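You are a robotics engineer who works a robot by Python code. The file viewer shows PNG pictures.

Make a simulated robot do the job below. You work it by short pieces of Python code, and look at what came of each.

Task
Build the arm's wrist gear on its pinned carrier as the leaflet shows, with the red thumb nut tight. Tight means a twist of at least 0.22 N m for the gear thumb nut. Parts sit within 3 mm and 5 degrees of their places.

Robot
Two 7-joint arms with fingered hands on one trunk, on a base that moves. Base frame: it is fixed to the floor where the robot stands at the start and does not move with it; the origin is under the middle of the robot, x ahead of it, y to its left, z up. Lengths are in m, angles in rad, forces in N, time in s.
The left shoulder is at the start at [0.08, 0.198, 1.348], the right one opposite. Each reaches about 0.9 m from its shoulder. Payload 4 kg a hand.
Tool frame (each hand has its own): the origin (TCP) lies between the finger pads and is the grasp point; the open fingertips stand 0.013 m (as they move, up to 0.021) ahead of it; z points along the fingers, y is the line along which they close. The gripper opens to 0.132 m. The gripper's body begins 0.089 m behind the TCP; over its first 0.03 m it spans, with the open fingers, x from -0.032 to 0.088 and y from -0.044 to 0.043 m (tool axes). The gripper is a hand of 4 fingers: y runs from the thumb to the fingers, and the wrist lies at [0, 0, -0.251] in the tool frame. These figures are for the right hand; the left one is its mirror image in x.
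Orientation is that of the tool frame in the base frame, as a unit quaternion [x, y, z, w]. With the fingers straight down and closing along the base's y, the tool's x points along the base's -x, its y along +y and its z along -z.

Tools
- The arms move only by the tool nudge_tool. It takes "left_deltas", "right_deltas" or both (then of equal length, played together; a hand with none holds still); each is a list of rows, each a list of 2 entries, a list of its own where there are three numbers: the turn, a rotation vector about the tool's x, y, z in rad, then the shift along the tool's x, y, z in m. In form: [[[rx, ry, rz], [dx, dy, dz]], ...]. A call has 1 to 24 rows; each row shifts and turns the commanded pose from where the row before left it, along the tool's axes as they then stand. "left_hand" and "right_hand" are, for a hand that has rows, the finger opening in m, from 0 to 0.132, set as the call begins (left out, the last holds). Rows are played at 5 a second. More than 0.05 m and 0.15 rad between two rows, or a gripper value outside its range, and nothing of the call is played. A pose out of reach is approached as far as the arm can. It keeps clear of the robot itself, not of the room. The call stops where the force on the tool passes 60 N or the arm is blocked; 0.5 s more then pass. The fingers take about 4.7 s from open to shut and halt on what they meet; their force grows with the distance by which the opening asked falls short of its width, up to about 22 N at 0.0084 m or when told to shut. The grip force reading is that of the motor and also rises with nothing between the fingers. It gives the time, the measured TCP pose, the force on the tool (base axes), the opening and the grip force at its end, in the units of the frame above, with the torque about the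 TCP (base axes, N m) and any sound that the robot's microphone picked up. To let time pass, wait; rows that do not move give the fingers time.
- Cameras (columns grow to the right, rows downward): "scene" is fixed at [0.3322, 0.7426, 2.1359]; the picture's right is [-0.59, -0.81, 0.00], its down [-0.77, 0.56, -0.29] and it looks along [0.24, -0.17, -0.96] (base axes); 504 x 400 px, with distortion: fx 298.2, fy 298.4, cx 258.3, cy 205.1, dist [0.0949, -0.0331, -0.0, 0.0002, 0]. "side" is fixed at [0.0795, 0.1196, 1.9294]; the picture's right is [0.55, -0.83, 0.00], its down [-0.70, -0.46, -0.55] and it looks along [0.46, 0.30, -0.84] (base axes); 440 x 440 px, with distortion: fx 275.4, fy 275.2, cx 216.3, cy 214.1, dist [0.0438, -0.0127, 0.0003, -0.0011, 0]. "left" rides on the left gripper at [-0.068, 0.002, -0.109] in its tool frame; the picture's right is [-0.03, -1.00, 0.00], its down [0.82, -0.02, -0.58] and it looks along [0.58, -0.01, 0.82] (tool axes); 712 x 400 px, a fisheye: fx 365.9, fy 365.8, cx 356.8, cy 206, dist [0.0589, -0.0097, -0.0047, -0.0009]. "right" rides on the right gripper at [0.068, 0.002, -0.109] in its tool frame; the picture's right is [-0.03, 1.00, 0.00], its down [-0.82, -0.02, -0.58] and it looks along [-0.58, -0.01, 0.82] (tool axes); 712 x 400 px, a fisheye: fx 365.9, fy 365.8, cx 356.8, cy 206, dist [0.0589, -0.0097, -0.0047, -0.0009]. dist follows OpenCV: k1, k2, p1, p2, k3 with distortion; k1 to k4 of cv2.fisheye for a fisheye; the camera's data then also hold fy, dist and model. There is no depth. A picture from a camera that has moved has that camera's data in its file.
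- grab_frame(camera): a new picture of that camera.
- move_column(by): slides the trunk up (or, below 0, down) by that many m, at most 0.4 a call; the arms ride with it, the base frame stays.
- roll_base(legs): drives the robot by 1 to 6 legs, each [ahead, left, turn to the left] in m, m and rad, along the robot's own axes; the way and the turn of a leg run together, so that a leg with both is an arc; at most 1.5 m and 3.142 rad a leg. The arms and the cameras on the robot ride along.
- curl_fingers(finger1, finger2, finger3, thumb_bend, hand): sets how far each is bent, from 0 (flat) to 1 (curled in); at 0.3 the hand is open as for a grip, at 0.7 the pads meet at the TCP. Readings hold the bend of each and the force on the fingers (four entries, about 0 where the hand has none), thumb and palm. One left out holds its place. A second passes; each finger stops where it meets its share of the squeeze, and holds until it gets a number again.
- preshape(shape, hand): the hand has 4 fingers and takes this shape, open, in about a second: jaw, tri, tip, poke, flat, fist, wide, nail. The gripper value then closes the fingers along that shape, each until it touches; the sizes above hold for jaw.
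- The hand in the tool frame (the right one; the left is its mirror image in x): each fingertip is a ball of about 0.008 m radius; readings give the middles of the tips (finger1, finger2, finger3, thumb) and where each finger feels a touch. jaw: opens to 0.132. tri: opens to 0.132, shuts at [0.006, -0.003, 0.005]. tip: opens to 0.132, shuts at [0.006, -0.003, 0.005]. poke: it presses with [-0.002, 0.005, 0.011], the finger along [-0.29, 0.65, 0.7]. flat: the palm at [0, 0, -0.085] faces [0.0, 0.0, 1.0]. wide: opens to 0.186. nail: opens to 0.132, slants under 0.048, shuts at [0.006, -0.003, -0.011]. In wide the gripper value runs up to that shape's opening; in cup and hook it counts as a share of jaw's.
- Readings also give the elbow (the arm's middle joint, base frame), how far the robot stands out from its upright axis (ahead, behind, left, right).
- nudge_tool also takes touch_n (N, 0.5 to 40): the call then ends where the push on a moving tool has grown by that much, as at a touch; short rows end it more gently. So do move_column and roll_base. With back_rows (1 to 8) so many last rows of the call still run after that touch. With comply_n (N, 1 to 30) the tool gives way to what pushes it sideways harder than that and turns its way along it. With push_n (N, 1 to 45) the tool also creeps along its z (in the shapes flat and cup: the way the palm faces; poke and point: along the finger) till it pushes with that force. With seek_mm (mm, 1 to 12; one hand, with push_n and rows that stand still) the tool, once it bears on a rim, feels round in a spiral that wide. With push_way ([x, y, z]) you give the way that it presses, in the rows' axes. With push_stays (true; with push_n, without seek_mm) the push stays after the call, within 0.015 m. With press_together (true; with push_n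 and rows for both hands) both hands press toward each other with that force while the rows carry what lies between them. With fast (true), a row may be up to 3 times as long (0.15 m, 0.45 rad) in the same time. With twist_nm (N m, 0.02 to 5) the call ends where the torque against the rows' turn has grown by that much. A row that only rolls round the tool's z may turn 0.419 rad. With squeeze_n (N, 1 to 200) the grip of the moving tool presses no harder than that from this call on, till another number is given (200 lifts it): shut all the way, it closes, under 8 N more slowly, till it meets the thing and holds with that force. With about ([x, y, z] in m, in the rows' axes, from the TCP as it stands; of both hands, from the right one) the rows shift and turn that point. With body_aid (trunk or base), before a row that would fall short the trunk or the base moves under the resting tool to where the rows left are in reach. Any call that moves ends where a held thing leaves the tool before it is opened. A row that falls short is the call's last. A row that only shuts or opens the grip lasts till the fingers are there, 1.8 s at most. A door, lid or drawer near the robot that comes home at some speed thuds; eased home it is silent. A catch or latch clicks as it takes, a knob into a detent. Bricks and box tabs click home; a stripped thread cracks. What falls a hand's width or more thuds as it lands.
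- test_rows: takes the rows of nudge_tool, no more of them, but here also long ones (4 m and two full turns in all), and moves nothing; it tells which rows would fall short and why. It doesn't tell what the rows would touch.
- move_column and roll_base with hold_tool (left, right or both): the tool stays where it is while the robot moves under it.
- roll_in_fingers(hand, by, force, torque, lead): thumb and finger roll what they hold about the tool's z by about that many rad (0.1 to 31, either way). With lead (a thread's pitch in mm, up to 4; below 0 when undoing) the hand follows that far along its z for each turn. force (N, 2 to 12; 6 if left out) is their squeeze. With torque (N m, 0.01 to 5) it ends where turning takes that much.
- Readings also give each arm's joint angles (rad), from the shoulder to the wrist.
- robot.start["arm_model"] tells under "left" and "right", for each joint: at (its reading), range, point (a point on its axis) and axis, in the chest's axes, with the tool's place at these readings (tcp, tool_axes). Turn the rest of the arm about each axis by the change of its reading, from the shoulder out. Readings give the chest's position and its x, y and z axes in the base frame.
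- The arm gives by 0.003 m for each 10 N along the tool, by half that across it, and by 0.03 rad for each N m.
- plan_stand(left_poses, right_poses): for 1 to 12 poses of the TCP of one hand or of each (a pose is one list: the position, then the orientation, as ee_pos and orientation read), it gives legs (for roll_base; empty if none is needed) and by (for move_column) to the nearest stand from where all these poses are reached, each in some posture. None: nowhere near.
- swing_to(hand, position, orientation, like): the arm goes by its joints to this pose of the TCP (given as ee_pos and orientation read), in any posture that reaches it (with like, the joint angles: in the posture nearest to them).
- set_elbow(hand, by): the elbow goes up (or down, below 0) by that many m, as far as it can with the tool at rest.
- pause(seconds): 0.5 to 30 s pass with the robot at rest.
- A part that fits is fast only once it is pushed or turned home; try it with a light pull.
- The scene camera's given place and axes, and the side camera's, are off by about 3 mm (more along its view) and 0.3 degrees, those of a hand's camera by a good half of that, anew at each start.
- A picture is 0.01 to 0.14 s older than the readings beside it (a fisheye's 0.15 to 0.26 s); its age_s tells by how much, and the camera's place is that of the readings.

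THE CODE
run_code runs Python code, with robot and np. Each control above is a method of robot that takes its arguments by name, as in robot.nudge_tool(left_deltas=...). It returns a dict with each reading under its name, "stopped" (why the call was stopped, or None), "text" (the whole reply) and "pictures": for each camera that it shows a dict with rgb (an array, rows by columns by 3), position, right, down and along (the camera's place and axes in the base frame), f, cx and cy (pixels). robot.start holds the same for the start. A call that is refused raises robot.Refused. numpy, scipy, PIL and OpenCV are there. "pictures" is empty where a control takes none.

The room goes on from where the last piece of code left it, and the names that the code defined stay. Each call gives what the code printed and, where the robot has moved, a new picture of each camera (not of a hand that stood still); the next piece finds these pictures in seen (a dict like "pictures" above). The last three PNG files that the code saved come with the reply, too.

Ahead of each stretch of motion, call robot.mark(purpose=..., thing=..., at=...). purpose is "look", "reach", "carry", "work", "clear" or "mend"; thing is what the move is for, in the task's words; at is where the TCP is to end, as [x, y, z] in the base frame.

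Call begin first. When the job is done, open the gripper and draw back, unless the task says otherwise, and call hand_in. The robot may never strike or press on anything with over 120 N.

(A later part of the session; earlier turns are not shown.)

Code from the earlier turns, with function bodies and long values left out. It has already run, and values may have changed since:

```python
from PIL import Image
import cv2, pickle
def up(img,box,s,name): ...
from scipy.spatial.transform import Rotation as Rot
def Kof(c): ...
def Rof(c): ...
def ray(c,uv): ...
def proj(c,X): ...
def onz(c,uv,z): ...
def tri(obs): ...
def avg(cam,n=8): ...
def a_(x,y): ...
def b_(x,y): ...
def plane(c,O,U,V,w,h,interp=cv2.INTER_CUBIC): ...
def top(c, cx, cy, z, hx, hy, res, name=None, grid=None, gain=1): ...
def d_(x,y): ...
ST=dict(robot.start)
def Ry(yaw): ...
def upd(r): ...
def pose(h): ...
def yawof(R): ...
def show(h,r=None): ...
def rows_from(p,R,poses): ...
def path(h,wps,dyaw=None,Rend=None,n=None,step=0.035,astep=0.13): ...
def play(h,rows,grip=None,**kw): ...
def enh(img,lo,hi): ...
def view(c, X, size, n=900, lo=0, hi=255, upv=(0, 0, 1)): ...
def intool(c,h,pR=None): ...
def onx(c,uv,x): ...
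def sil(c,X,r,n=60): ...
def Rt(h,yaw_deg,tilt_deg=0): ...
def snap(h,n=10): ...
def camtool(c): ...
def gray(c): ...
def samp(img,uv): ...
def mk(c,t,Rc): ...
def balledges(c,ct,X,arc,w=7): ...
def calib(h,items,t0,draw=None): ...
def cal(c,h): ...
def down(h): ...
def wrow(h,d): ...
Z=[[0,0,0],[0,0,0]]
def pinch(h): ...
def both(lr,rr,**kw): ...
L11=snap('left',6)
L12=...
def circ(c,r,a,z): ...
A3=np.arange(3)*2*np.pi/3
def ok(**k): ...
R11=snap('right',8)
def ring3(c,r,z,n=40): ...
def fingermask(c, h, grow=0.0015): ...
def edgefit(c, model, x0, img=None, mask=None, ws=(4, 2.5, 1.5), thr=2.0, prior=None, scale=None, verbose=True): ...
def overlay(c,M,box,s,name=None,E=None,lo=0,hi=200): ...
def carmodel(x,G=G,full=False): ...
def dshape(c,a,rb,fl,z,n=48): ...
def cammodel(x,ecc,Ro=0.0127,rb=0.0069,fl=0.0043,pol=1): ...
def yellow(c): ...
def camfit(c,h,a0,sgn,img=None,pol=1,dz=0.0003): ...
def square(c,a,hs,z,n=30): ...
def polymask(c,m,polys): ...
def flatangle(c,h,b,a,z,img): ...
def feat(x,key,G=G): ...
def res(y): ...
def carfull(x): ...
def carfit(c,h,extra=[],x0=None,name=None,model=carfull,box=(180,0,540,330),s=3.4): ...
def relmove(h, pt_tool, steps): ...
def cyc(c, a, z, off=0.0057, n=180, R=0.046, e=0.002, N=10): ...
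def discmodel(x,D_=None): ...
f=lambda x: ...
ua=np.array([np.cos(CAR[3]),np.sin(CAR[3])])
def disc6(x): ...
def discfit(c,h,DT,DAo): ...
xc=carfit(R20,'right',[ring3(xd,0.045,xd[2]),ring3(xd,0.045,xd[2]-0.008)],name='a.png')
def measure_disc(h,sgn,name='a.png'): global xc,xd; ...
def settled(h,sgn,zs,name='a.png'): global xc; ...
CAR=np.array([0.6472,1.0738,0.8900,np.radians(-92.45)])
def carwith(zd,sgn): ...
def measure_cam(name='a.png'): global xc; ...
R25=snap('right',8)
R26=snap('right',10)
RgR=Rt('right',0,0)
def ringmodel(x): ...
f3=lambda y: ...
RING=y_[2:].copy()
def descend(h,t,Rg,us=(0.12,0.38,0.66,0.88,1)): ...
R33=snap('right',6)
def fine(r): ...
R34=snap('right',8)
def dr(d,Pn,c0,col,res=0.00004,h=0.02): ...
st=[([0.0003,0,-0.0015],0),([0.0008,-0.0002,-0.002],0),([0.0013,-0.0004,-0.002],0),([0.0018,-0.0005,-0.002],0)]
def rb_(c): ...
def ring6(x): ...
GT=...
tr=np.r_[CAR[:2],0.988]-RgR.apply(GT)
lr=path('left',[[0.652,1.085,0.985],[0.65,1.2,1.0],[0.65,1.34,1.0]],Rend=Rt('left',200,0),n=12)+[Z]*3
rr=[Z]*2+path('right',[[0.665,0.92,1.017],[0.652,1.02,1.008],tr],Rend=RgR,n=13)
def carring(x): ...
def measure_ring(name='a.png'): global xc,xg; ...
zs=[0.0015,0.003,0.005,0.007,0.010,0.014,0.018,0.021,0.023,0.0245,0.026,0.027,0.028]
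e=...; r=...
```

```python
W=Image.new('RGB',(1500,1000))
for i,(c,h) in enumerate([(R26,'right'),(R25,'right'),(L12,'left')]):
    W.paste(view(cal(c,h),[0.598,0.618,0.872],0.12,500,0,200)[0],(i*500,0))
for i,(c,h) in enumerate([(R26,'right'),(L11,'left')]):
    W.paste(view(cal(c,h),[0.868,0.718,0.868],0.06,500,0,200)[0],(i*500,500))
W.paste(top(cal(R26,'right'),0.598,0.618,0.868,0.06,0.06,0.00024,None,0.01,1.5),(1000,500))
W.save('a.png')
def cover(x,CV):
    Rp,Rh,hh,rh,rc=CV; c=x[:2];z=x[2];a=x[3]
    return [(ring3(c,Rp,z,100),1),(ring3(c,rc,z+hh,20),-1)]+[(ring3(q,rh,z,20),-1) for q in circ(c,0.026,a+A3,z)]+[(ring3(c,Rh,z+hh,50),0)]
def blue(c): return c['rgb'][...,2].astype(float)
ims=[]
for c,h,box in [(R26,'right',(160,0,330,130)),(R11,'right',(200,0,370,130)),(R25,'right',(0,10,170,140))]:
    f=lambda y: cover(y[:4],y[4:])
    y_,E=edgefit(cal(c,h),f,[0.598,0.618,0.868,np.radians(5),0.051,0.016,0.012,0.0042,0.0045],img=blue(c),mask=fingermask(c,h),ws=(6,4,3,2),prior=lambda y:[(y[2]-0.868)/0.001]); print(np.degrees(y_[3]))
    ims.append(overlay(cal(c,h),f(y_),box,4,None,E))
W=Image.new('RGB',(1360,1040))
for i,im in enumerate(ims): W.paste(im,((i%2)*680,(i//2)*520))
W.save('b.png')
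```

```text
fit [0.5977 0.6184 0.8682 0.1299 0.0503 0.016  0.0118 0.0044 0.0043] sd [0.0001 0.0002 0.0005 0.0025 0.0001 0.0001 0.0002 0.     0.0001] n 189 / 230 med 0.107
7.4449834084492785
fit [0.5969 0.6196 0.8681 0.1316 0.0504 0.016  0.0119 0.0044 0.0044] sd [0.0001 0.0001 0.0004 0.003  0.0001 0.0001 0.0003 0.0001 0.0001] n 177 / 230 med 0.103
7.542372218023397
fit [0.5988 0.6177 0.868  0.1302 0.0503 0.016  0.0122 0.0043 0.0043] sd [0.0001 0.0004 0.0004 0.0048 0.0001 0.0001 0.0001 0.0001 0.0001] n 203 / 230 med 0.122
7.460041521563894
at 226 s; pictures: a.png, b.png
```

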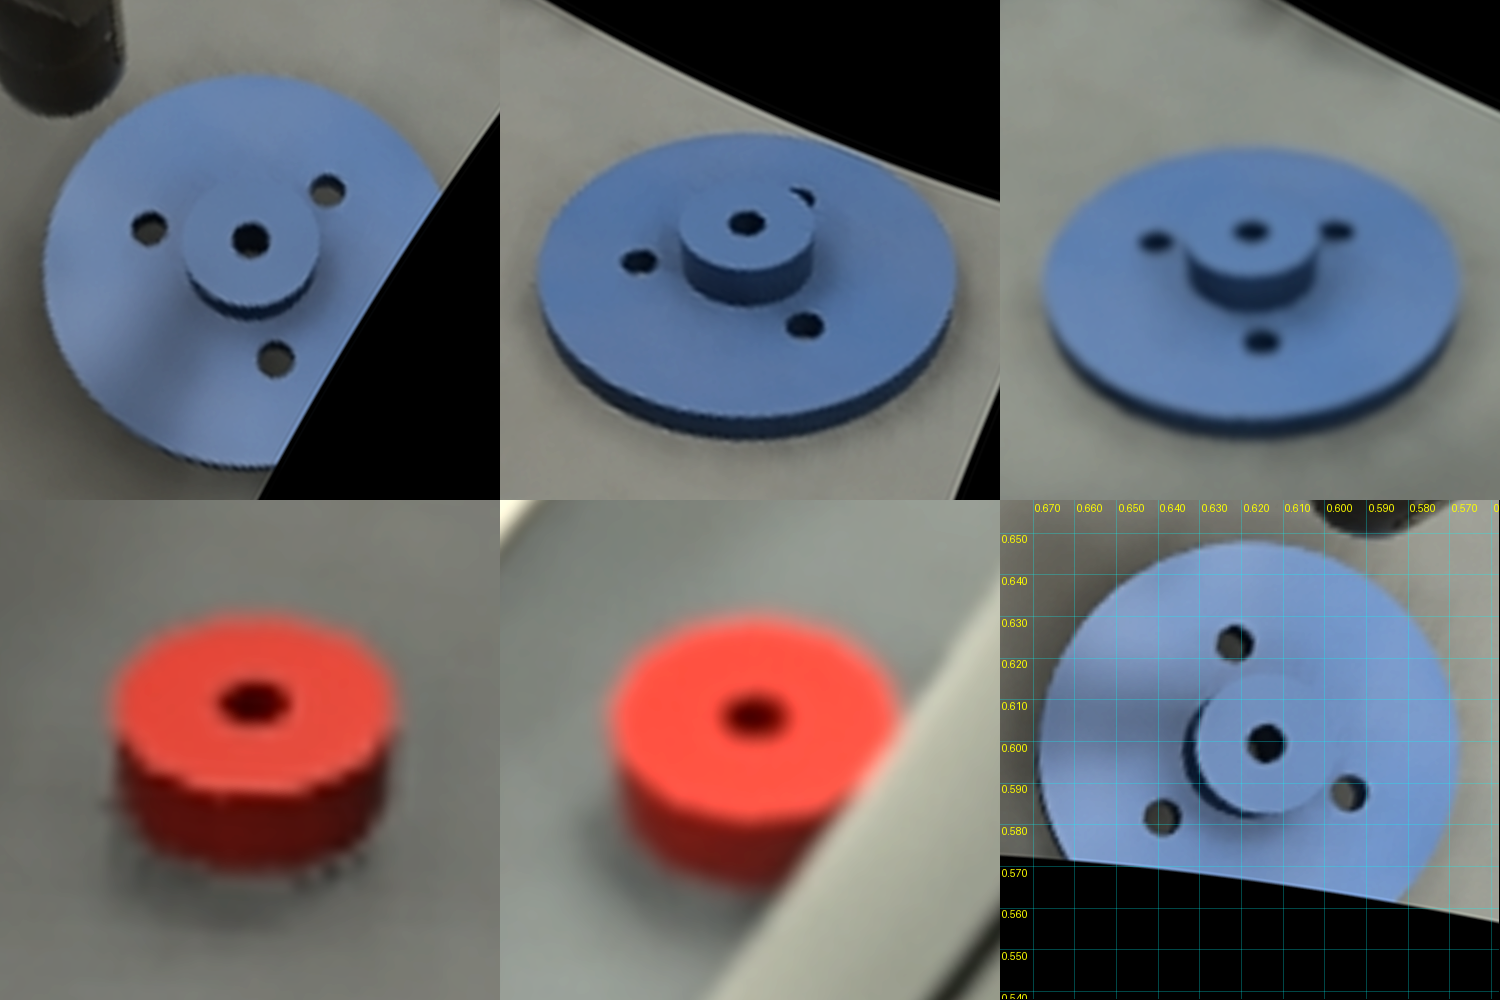

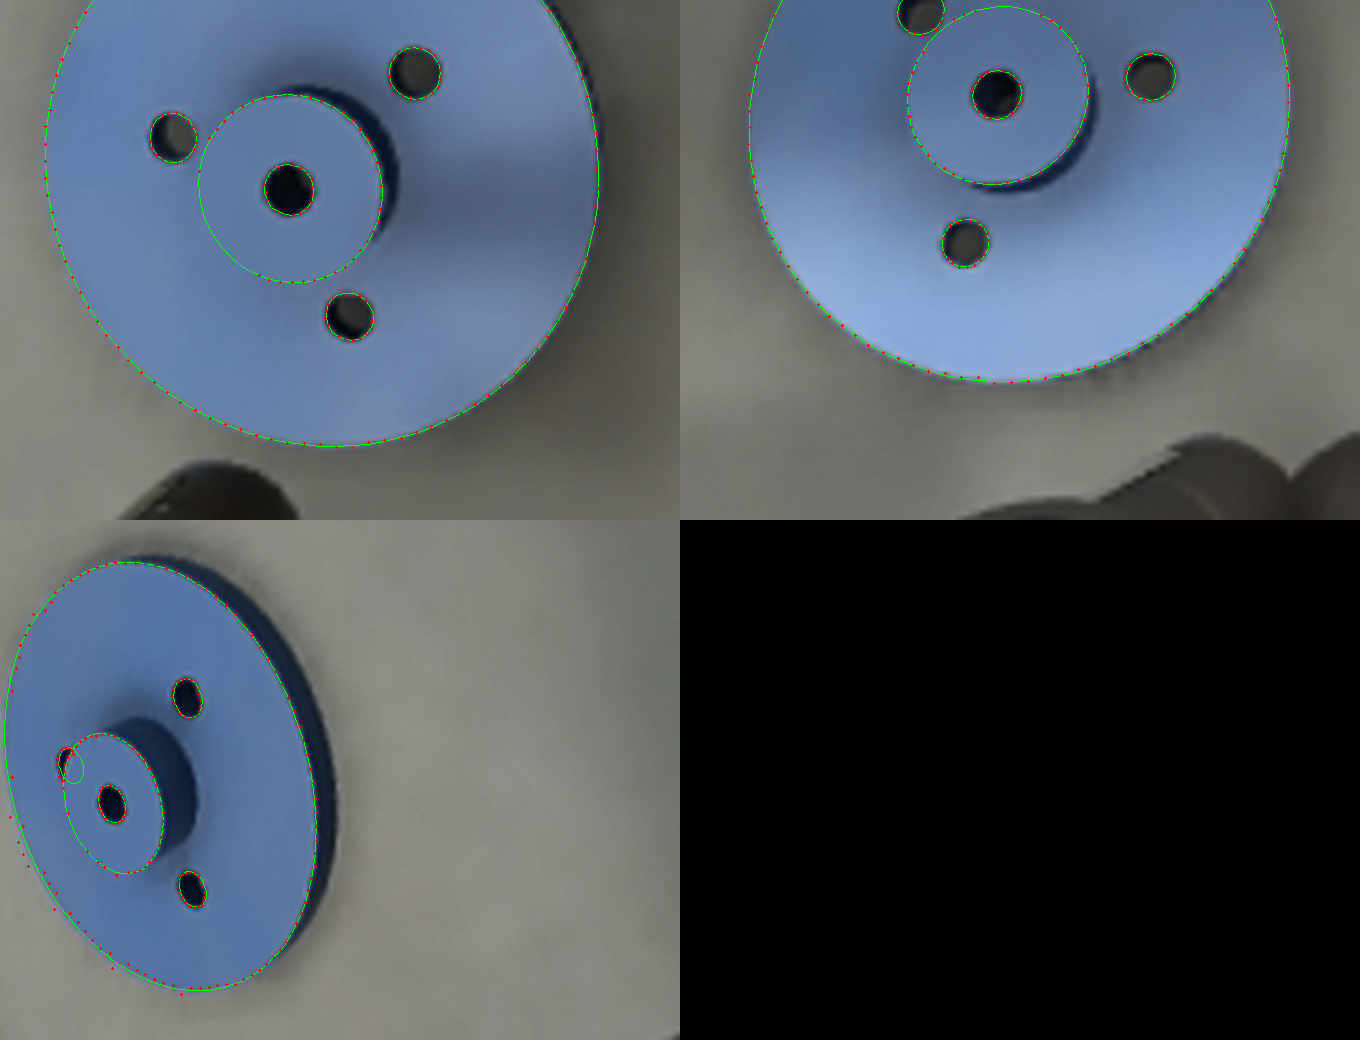

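```python
CV=[0.0503,0.016,0.012,0.0044,0.0043]; CX=np.array([0.5977,0.6186,0.868,np.radians(7.5)])
robot.mark(purpose='clear',thing='orange ring',at=(pose('right')[0]+[0,0,0.05]).tolist())
r=upd(robot.nudge_tool(right_deltas=[Z,Z,Z]+[wrow('right',[0,0,z]) for z in (0.005,0.012,0.018,0.02)],right_hand=0.132)); fine(r); show('right',r)
R45=snap('right',8)
RgR=Rt('right',-52.5,0); tr=np.r_[CX[:2],0.908]
rr=path('right',[[0.647,1.02,0.998],[0.645,0.88,1.0],[0.63,0.72,0.96],tr],Rend=RgR,n=15); ok(right_deltas=rr)
robot.mark(purpose='reach',thing='blue cover',at=[tr[0],tr[1],0.882])
r=play('right',rr,grip=0.036); fine(r); show('right',r)
R46=snap('right',8)
CX,E=edgefit(cal(R46,'right'),lambda y:cover(y,CV),CX,img=blue(R46),mask=fingermask(R46,'right'),ws=(8,5,3,2)); print(np.degrees(CX[3]))
overlay(cal(R46,'right'),cover(CX,CV),(180,0,540,300),3.5,'a.png',E)
```

```text
t 228.9 stop None right p [0.6467 1.0745 0.9702] yaw -0.0 z [-0.002  0.    -1.   ]
  F [0.0, -0.9, -0.8] T [0.0, -0.01, 0.0] w 0.1319 gf 0.1 ff [0.0, 0.1, 0.0, 0.0, 0.0, 0.0]
  tips [[0.0177, 0.074, 0.005], [-0.0182, 0.0738, 0.0064], [-0.0179, -0.0743, 0.0051], [0.0183, -0.0743, 0.0062]] bend [0.3, 0.3, 0.3, 0.3]
  q [-0.792, 0.237, 0.885, 0.817, 2.145, 2.517, 1.368] elbow [0.4335, 0.8601, 1.1461] chest [0.2136, 0.9111, 1.3503]
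  | right joints allow a turn about the tool's z of: [1.92, -4.538]
t 233.0 stop None right p [0.5973 0.6157 0.908 ] yaw -52.5 z [ 0.0045 -0.0044 -1.    ]
  F [0.5, 0.3, 0.9] T [-0.04, -0.01, -0.03] w 0.036 gf 0.1 ff [0.1, 0.0, 0.0, 0.1, 0.0, 0.1]
  tips [[0.0175, 0.0261, 0.0052], [-0.0183, 0.0268, 0.0046], [-0.018, -0.0263, 0.0052], [0.0178, -0.0263, 0.0051]] bend [0.59, 0.59, 0.59, 0.59]
  q [0.305, -0.56, 1.056, 1.461, 2.117, 2.55, 1.157] elbow [0.3098, 0.707, 1.0793] chest [0.2111, 0.9098, 1.3506]
  | right joints allow a turn about the tool's z of: [2.094, -0.349]
fit [0.5972 0.6186 0.868  0.1301] sd [0.     0.     0.0001 0.0021] n 181 / 230 med 0.193
7.452358404113695
at 233 s; pictures: scene, right, side, a.png
```

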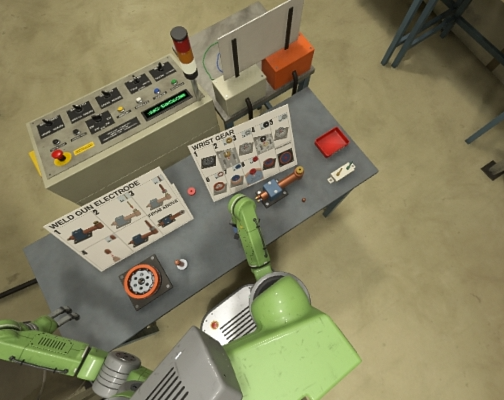

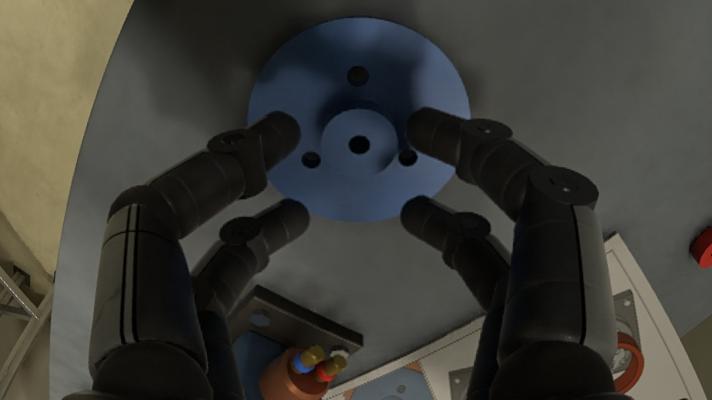

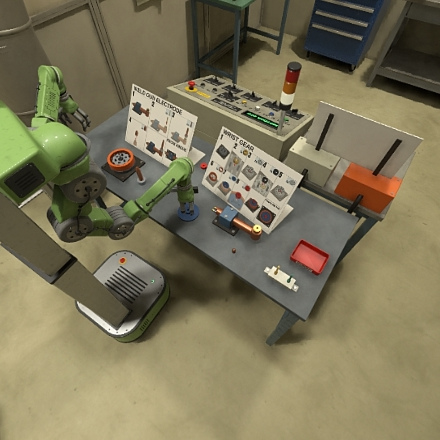

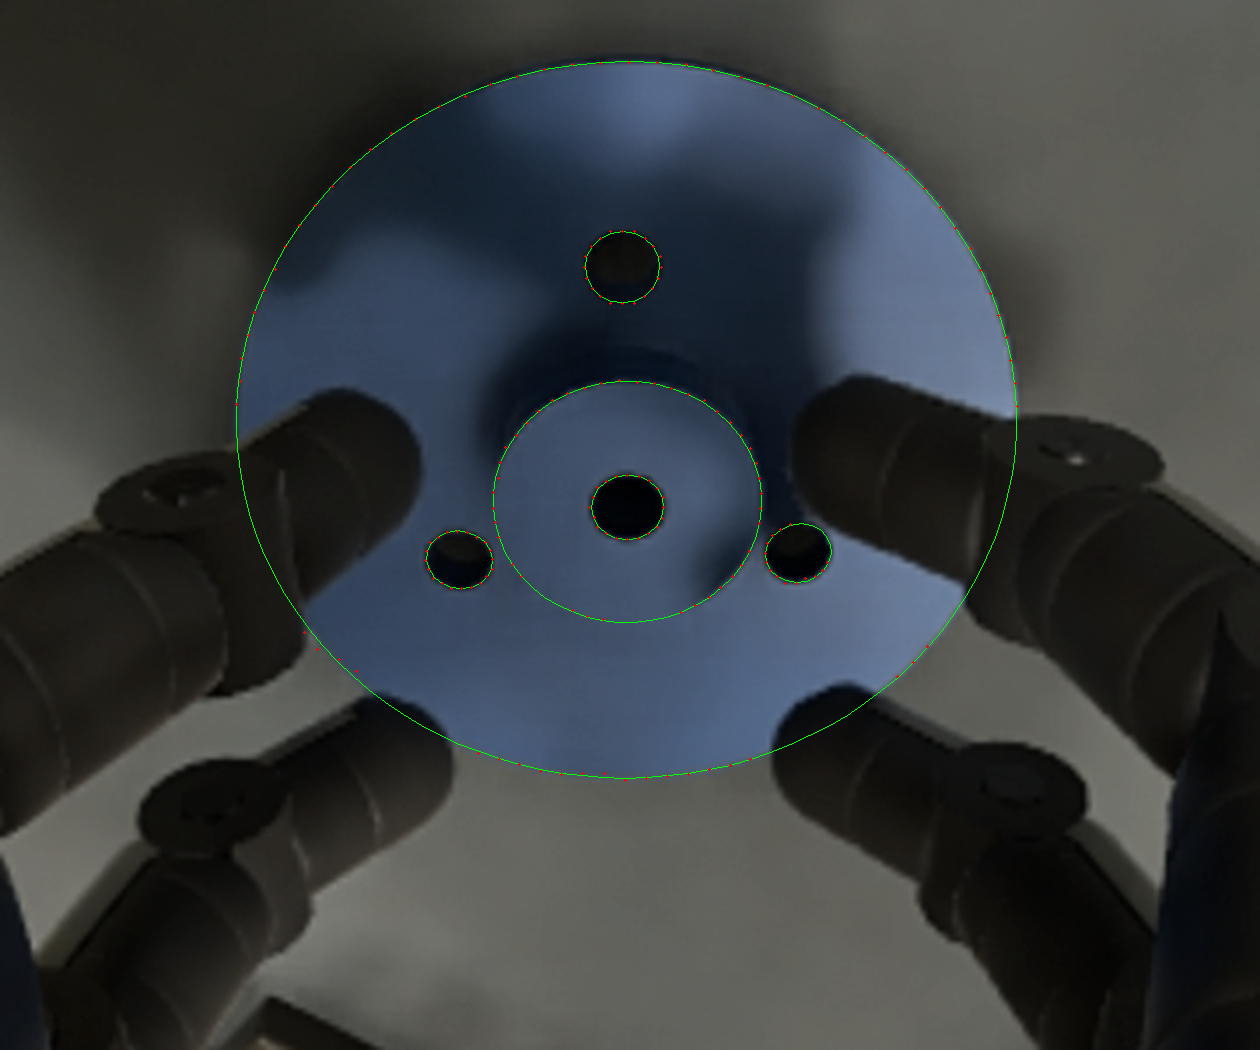

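```python
p,R=pose('right'); tr=np.r_[CX[:2]-0.3*(CX[:2]-p[:2]),CX[2]+0.0143]
r=play('right',descend('right',tr,RgR,(0.15,0.42,0.7,0.88,0.95,1)),touch_n=3); show('right',r)
r=upd(robot.nudge_tool(right_deltas=[Z]*5,right_hand=0.0,squeeze_n=10)); show('right',r)
def cover6(x):
    Rq=Rot.from_rotvec([x[4],x[5],0]); return [(Rq.apply(q)+x[:3],pol) for q,pol in cover([0,0,0,x[3]],CV)]
R47=snap('right',8); p,R=R47['pose']
xv,E=edgefit(cal(R47,'right'),cover6,np.r_[CX,0,0],img=blue(R47),mask=fingermask(R47,'right',0.0005),ws=(8,5,3,2)); VT=R.inv().apply(xv[:3]-p); VA=xv[3]-yawof(R); print(VT,np.degrees(VA))
if min(np.array(ST['right_finger forces'])[[0,1,2,4]])>2:
    robot.mark(purpose='carry',thing='blue cover',at=[CAR[0],CAR[1],0.934])
    r=play('right',[wrow('right',[0,0,z]) for z in (0.003,0.007,0.012)]); show('right',r)
    R47=snap('right',8); p,R=R47['pose']
    xv,E=edgefit(cal(R47,'right'),cover6,np.r_[p+R.apply(VT),yawof(R)+VA,0,0],img=blue(R47),mask=fingermask(R47,'right',0.0005),ws=(5,3,2)); VT=R.inv().apply(xv[:3]-p); VA=xv[3]-yawof(R); print(VT,np.degrees(VA))
overlay(cal(R47,'right'),cover6(xv),(180,0,540,300),3.5,'a.png',E)
```

```text
t 234.7 stop None right p [0.5959 0.6193 0.884 ] yaw -52.8 z [-0.0045 -0.     -1.    ]
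  F [0.1, 0.2, -0.3] T [0.0, -0.03, -0.01] w 0.036 gf 0.1 ff [0.0, 0.0, 0.0, 0.0, 0.1, 0.0]
  tips [[0.0175, 0.0261, 0.0052], [-0.0183, 0.0268, 0.0046], [-0.018, -0.0263, 0.0052], [0.0178, -0.0263, 0.0051]] bend [0.59, 0.59, 0.59, 0.59]
  q [0.3, -0.522, 0.953, 1.48, 2.18, 2.471, 1.234] elbow [0.3075, 0.7052, 1.0689] chest [0.211, 0.9099, 1.3506]
  | right joints allow a turn about the tool's z of: [2.094, -2.269]
t 237.5 stop None right p [0.5959 0.62   0.883 ] yaw -52.8 z [-0.0063  0.0009 -1.    ]
  F [0.1, 0.0, -0.6] T [0.02, 0.0, -0.02] w 0.0026 gf 6.8 ff [9.5, 7.2, 9.6, 0.0, 7.2, 0.0]
  tips [[0.0183, 0.0049, 0.0049], [-0.0176, 0.0111, 0.004], [-0.0183, -0.0104, 0.006], [0.0188, -0.0055, 0.0044]] bend [0.71, 0.69, 0.69, 0.72]
  q [0.3, -0.52, 0.949, 1.48, 2.182, 2.468, 1.236] elbow [0.308, 0.7082, 1.0674] chest [0.2112, 0.9097, 1.3506]
  | right_touch: [[0.0124, 0.0035, 0.005], [-0.0127, 0.008, 0.0038], [-0.0128, -0.0092, 0.005], [0.014, -0.0028, 0.004]]
  | right joints allow a turn about the tool's z of: [2.094, -2.269]
fit [ 0.5957  0.6191  0.8687  0.1522 -0.0079  0.0058] sd [0.     0.     0.0001 0.003  0.0031 0.0037] n 110 / 230 med 0.215
[-0.0007 -0.0007  0.0143] 61.54497148187598
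t 238.6 stop None right p [0.5979 0.6209 0.9061] yaw -52.9 z [-0.0045 -0.     -1.    ]
  F [-0.4, -0.3, -2.3] T [-0.01, 0.0, 0.03] w 0.0027 gf 10.0 ff [11.0, 8.8, 11.1, 0.0, 8.7, 0.0]
  tips [[0.0183, 0.0049, 0.0049], [-0.0179, 0.01, 0.0044], [-0.0178, -0.0105, 0.0046], [0.0188, -0.0055, 0.0044]] bend [0.71, 0.69, 0.69, 0.72]
  q [0.295, -0.555, 1.045, 1.466, 2.108, 2.562, 1.168] elbow [0.312, 0.7047, 1.079] chest [0.211, 0.9099, 1.3506]
  | right_touch: [[0.0135, 0.0043, 0.005], [-0.0144, 0.0081, 0.0039], [-0.0141, -0.0086, 0.0039], [0.0135, -0.0015, 0.0036]]
  | right joints allow a turn about the tool's z of: [2.094, -1.571]
fit [ 0.5977  0.62    0.8919  0.1532 -0.0102  0.0048] sd [0.0001 0.     0.0001 0.0026 0.0032 0.0044] n 100 / 230 med 0.228
[-0.0006 -0.0007  0.0142] 61.64847470892305
at 239 s; pictures: scene, right, side, a.png
```

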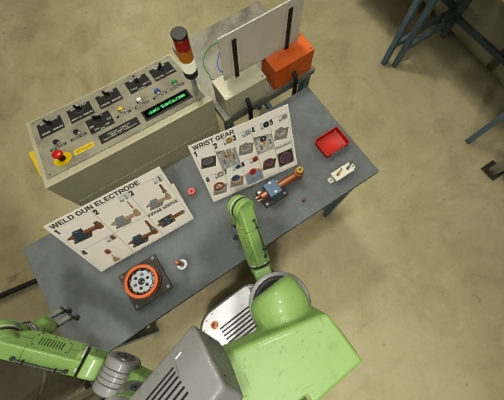

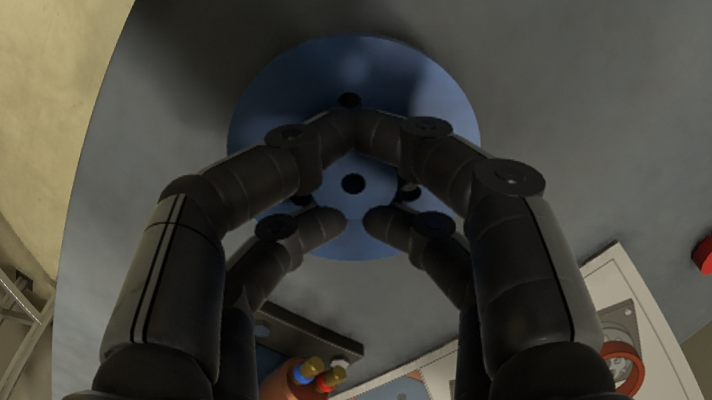

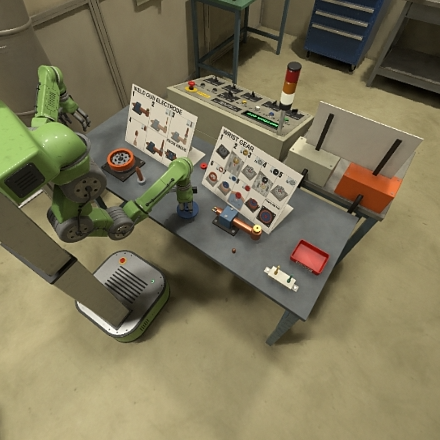

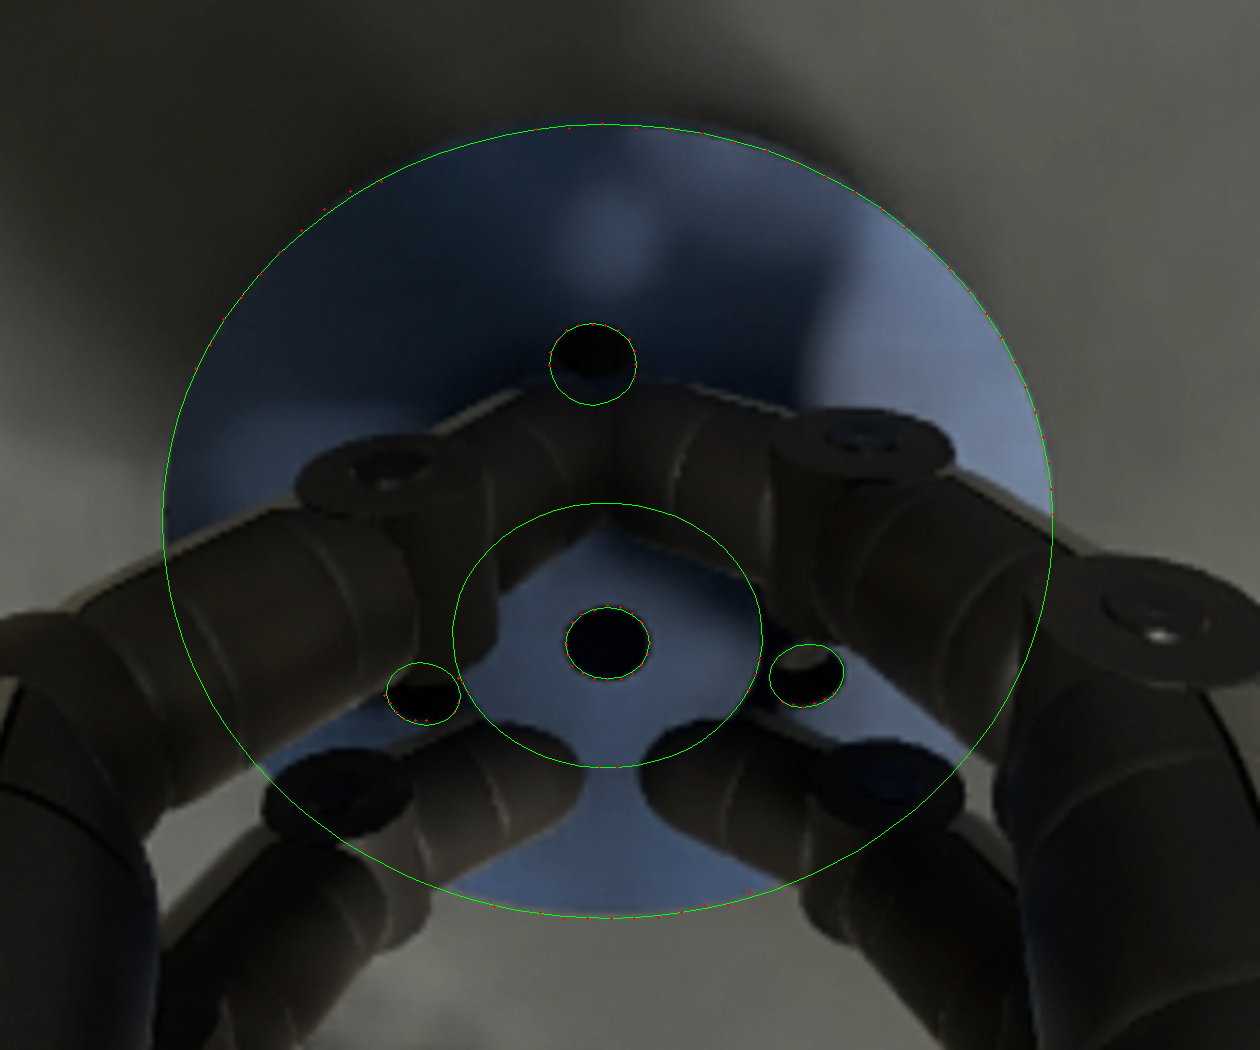

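```python
cc=cal(R45,'right'); im_=R45['rgb'].astype(float); red=((im_[...,0]>1.6*im_[...,2]+4)).astype(np.uint8); m=np.maximum(fingermask(R45,'right'),cv2.dilate(red,np.ones((5,5),np.uint8)))
xc,E=edgefit(cc,carring,CAR,mask=m,ws=(6,4,3,2,1.5)); xg,E=edgefit(cc,lambda y:ring6(np.r_[y,0,0])[:2],xc[:3]+[0,0,0.0318],img=rb_(R45),mask=fingermask(R45,'right'))
RO=xg[:3]-xc[:3]; print('ring rel',RO)
RgR=Ry(CAR[3]+np.radians(120)-VA); tr=np.r_[CAR[:2],0.9605]-RgR.apply(VT)
rr=path('right',[[0.63,0.72,0.975],[0.648,0.86,1.008],[0.648,1.0,1.008],tr+[0,-0.008,0.012],tr],Rend=RgR,n=17); ok(right_deltas=rr)
r=play('right',rr); fine(r); show('right',r)
def carcov(x): return carring(x)+[(ring3(x[:2]+RO[:2],RING[1],x[2]+RO[2],120),0),(ring3(x[:2]+RO[:2],RING[2],x[2]+RO[2],100),0)]
def measure_cover(name='a.png'):
    global xv,xc
    c=snap('right',12); p,R=c['pose']; cc=cal(c,'right')
    xv,E=edgefit(cc,cover6,np.r_[p+R.apply(VT),yawof(R)+VA,0,0],img=blue(c),mask=fingermask(c,'right',0.0005),ws=(3,2)); print('in tool',R.inv().apply(xv[:3]-p),np.degrees(xv[3]-yawof(R)))
    m=polymask(cc,fingermask(c,'right'),[ring3(xv,0.0515,xv[2]),ring3(xv,0.0515,xv[2]-0.008)]); best=None; img=c['rgb'][...,0].astype(float)
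    mod=lambda x: carcov(x)[1:]
    for d in [(0,0),(0.002,0),(-0.002,0),(0,0.002),(0,-0.002)]:
        x,E=edgefit(cc,mod,CAR+np.r_[d,0,0],img=img,mask=m,ws=(5,3,2,1.5),verbose=False)
        if best is None or len(E)>len(best[1]): best=(x,E)
    xc,E=edgefit(cc,mod,best[0],img=img,mask=m,ws=(2,1.5))
    overlay(cc,mod(xc)+cover6(xv),(180,0,540,300),3.5,name,E)
    e=xc[:2]-xv[:2]; ea=(np.degrees(xc[3]-xv[3])+60)%120-60; print('err',e,ea,'bottom over face',xv[2]-0.008-xc[2]); return c,e,ea
R48,e,ea=measure_cover()
```

```text
fit [ 0.6482  1.0739  0.8936 -1.6101] sd [0.     0.     0.0001 0.0014] n 257 / 666 med 0.223
fit [0.6482 1.0735 0.9236] sd [0.     0.     0.0001] n 208 / 220 med 0.196
ring rel [ 0.     -0.0004  0.03  ]
t 243.2 stop None right p [0.644  1.0737 0.9733] yaw -34.1 z [ 0.0018  0.0057 -1.    ]
  F [-0.3, 0.0, -1.3] T [0.02, 0.0, -0.02] w 0.002 gf 9.8 ff [12.6, 9.3, 12.3, 0.0, 9.3, 0.0]
  tips [[0.0183, 0.0049, 0.0049], [-0.0179, 0.01, 0.0044], [-0.0177, -0.0102, 0.004], [0.0192, -0.0046, 0.0041]] bend [0.71, 0.7, 0.69, 0.72]
  q [-0.796, 0.244, 0.836, 0.881, 2.119, 2.552, 1.937] elbow [0.4331, 0.8614, 1.1429] chest [0.2128, 0.9123, 1.3542]
  | right_touch: [[0.0144, 0.0036, 0.0056], [-0.0144, 0.008, 0.0042], [-0.0136, -0.0073, 0.0051], [0.014, -0.0017, 0.0034]]
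  | right joints allow a turn about the tool's z of: [1.222, -5.236]
fit [0.6438 1.0733 0.9599 0.4673 0.0087 0.0065] sd [0.0001 0.0001 0.0001 0.0027 0.0035 0.0026] n 103 / 230 med 0.257
in tool [-0.0001 -0.0005  0.0134] 60.855562390637026
fit [ 0.6468  1.0721  0.8898 -1.6158] sd [0.     0.     0.0002 0.0015] n 97 / 736 med 0.189
err [ 0.0029 -0.0012] 0.6428097332506582 bottom over face 0.06210081811440471
at 243 s; pictures: scene, right, side, a.png
```

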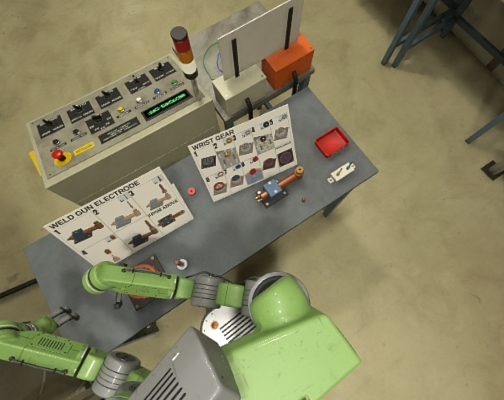

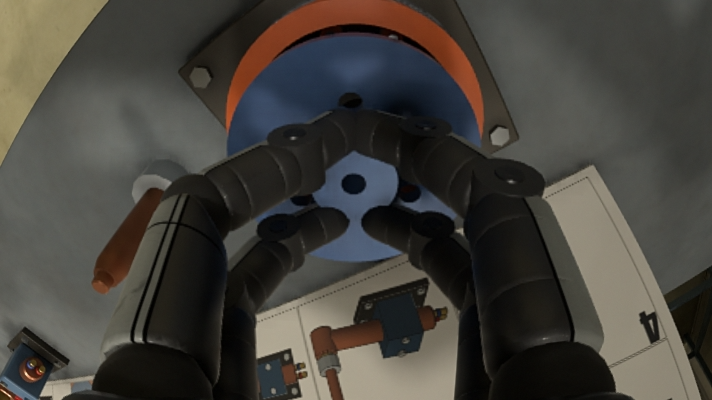

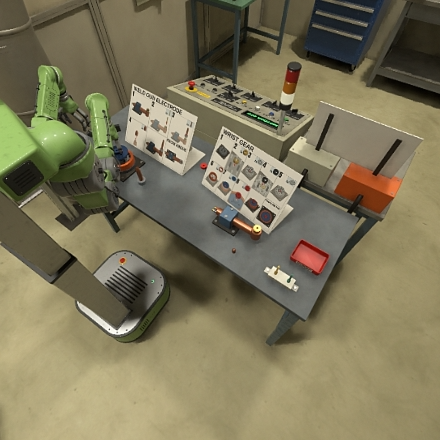

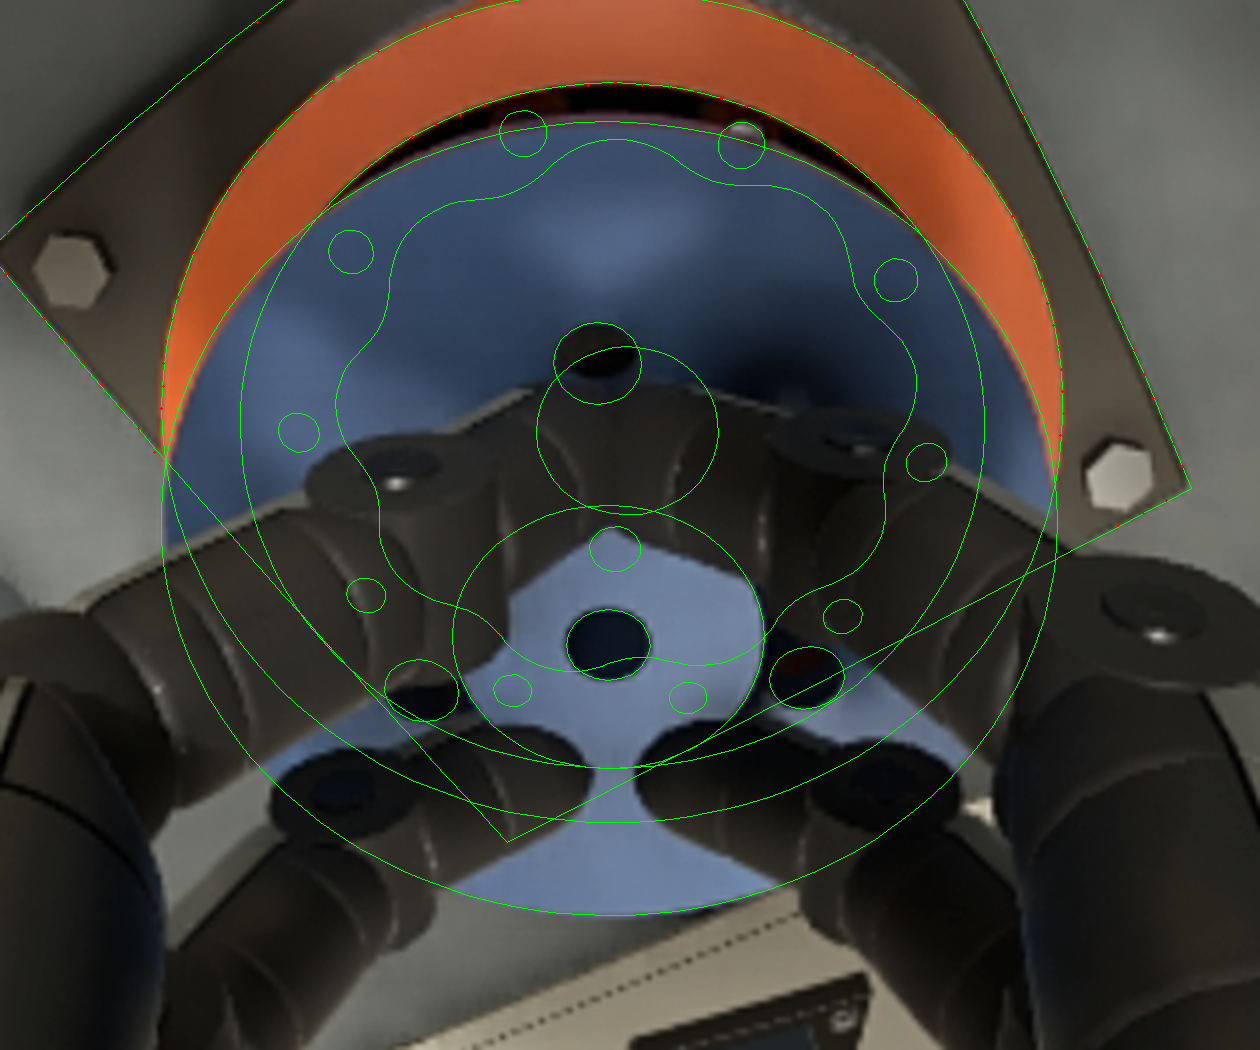

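```python
print(CV)
c,e,ea=measure_cover()
print(e,ea,xv,xc)
```

```text
[0.0503, 0.016, 0.012, 0.0044, 0.0043]
fit [0.6439 1.0733 0.9598 0.4677 0.0088 0.0064] sd [0.0001 0.0001 0.0001 0.0028 0.0034 0.0025] n 103 / 230 med 0.227
in tool [-0.0001 -0.0005  0.0135] 60.877748485381666
fit [ 0.6468  1.0721  0.8897 -1.6157] sd [0.     0.     0.0002 0.0014] n 98 / 736 med 0.19
err [ 0.0029 -0.0012] 0.6305924993946803 bottom over face 0.062076669954261865
[ 0.0029 -0.0012] 0.6305924993946803 [0.6439 1.0733 0.9598 0.4677 0.0088 0.0064] [ 0.6468  1.0721  0.8897 -1.6157]
at 243 s; pictures: a.png
```

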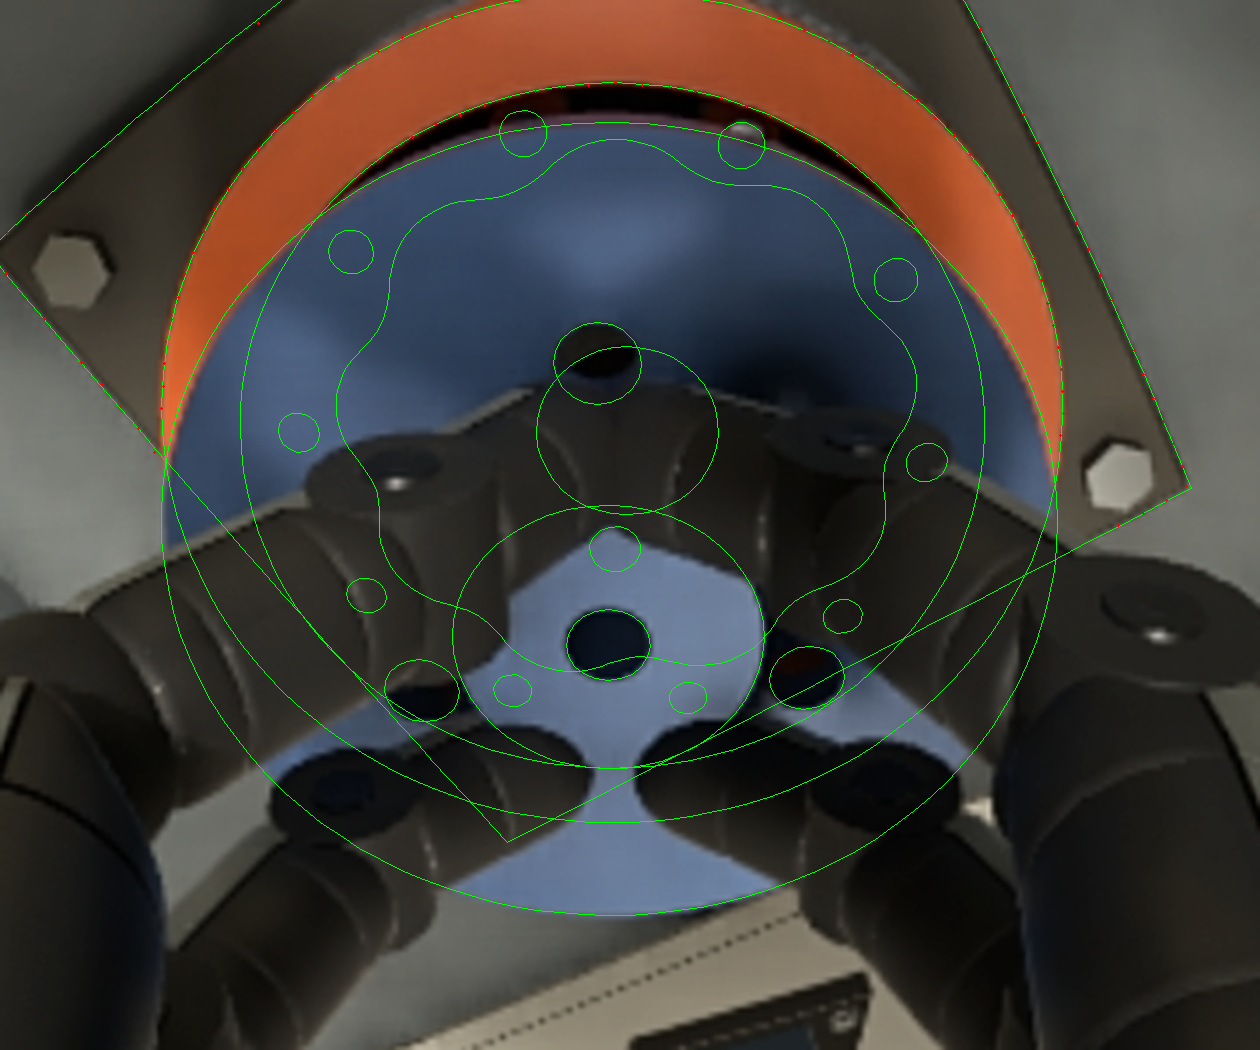

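```python
VT=np.array([-0.0003,-0.0006,0.0138])
robot.mark(purpose='carry',thing='blue cover',at=[0.647,1.073,0.933])
g=0.9
rows=relmove('right',VT,[((e[0]*g*.6,e[1]*g*.6,-0.002),ea*.5),((e[0]*g,e[1]*g,-0.0045),ea*.8)])
r=play('right',rows,touch_n=4); show('right',r)
c,e,ea=measure_cover()
```

```text
t 244.0 stop None right p [0.6464 1.0731 0.9704] yaw -33.6 z [ 0.0031  0.0033 -1.    ]
  F [-0.1, -0.3, -2.4] T [0.01, 0.01, -0.01] w 0.002 gf 10.0 ff [12.6, 9.4, 12.4, 0.1, 9.3, 0.0]
  tips [[0.0183, 0.0049, 0.0049], [-0.0179, 0.01, 0.0044], [-0.0177, -0.0102, 0.004], [0.0192, -0.0046, 0.0041]] bend [0.71, 0.7, 0.69, 0.72]
  q [-0.791, 0.248, 0.824, 0.881, 2.128, 2.539, 1.934] elbow [0.4363, 0.8571, 1.1426] chest [0.213, 0.9124, 1.3542]
  | right_touch: [[0.0138, 0.0023, 0.0048], [-0.0142, 0.0085, 0.0044], [-0.0142, -0.008, 0.005], [0.0139, -0.0017, 0.004]]
  | right joints allow a turn about the tool's z of: [1.222, -5.236]
fit [0.6463 1.0726 0.9568 0.4754 0.0058 0.0057] sd [0.0001 0.0001 0.0001 0.0027 0.0035 0.0029] n 104 / 230 med 0.291
in tool [-0.0002 -0.0005  0.0136] 60.84749779049861
fit [ 0.6471  1.0731  0.889  -1.6174] sd [0.     0.     0.0001 0.0017] n 111 / 736 med 0.177
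err [0.0007 0.0005] 0.0871965513709938 bottom over face 0.05980695024858795
at 244 s; pictures: scene, right, side, a.png
```

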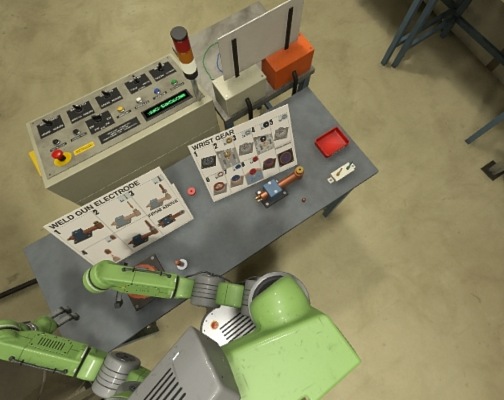

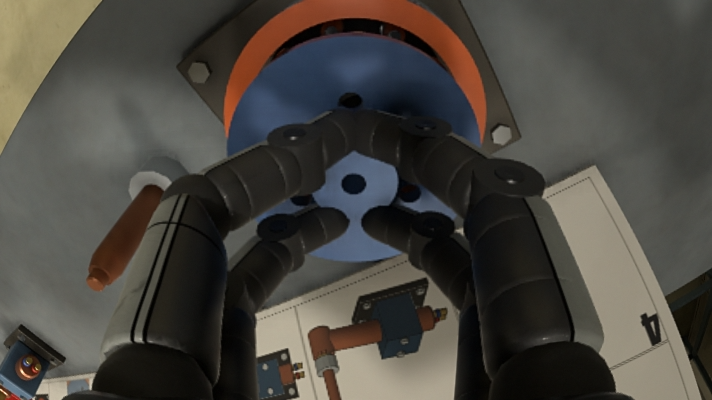

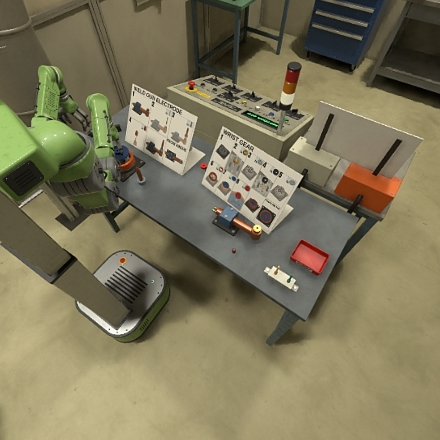

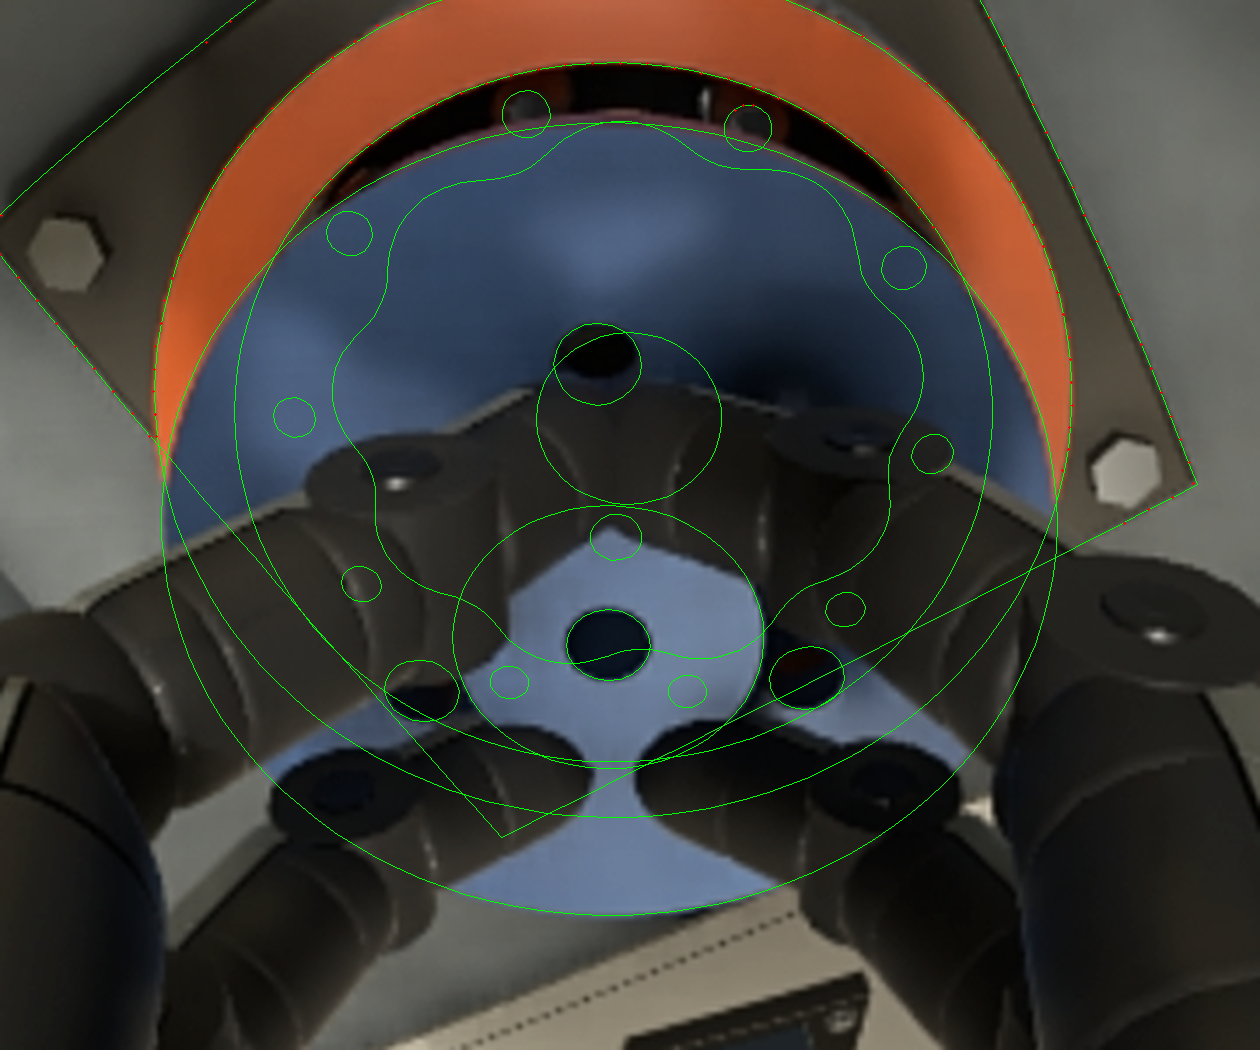

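```python
g=0.55
st=[((e[0]*g,e[1]*g,-z),0) for z in (0.002,0.005,0.008,0.012,0.016,0.020,0.024)]
r=play('right',relmove('right',VT,st),touch_n=4); show('right',r)
c,e,ea=measure_cover()
```

```text
t 245.8 stop None right p [0.6461 1.0743 0.9472] yaw -33.6 z [ 0.0012  0.0038 -1.    ]
  F [-0.1, 2.8, -1.3] T [0.03, 0.02, -0.01] w 0.0018 gf 10.0 ff [14.4, 11.0, 12.1, 0.0, 9.3, 0.1]
  tips [[0.0183, 0.0049, 0.0049], [-0.0179, 0.01, 0.0044], [-0.0177, -0.0102, 0.004], [0.0192, -0.0046, 0.0041]] bend [0.71, 0.69, 0.69, 0.72]
  q [-0.789, 0.26, 0.735, 0.918, 2.194, 2.454, 1.998] elbow [0.4339, 0.8553, 1.1321] chest [0.2129, 0.9122, 1.3549]
  | right_touch: [[0.0139, 0.0031, 0.0053], [-0.0143, 0.008, 0.0044], [-0.0135, -0.0068, 0.0057], [0.0142, -0.0026, 0.004]]
  | right joints allow a turn about the tool's z of: [1.222, -5.236]
fit [ 0.6464  1.0739  0.9334  0.4798  0.0123 -0.0014] sd [0.0001 0.0001 0.0001 0.0038 0.0043 0.0035] n 99 / 230 med 0.335
in tool [-0.0005 -0.0002  0.0138] 61.09676706733212
fit [ 0.6462  1.0741  0.8881 -1.6184] sd [0.     0.     0.0002 0.0018] n 108 / 736 med 0.156
err [-0.0003  0.0002] -0.21535848674062663 bottom over face 0.03725724602232161
at 246 s; pictures: scene, right, side, a.png
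```

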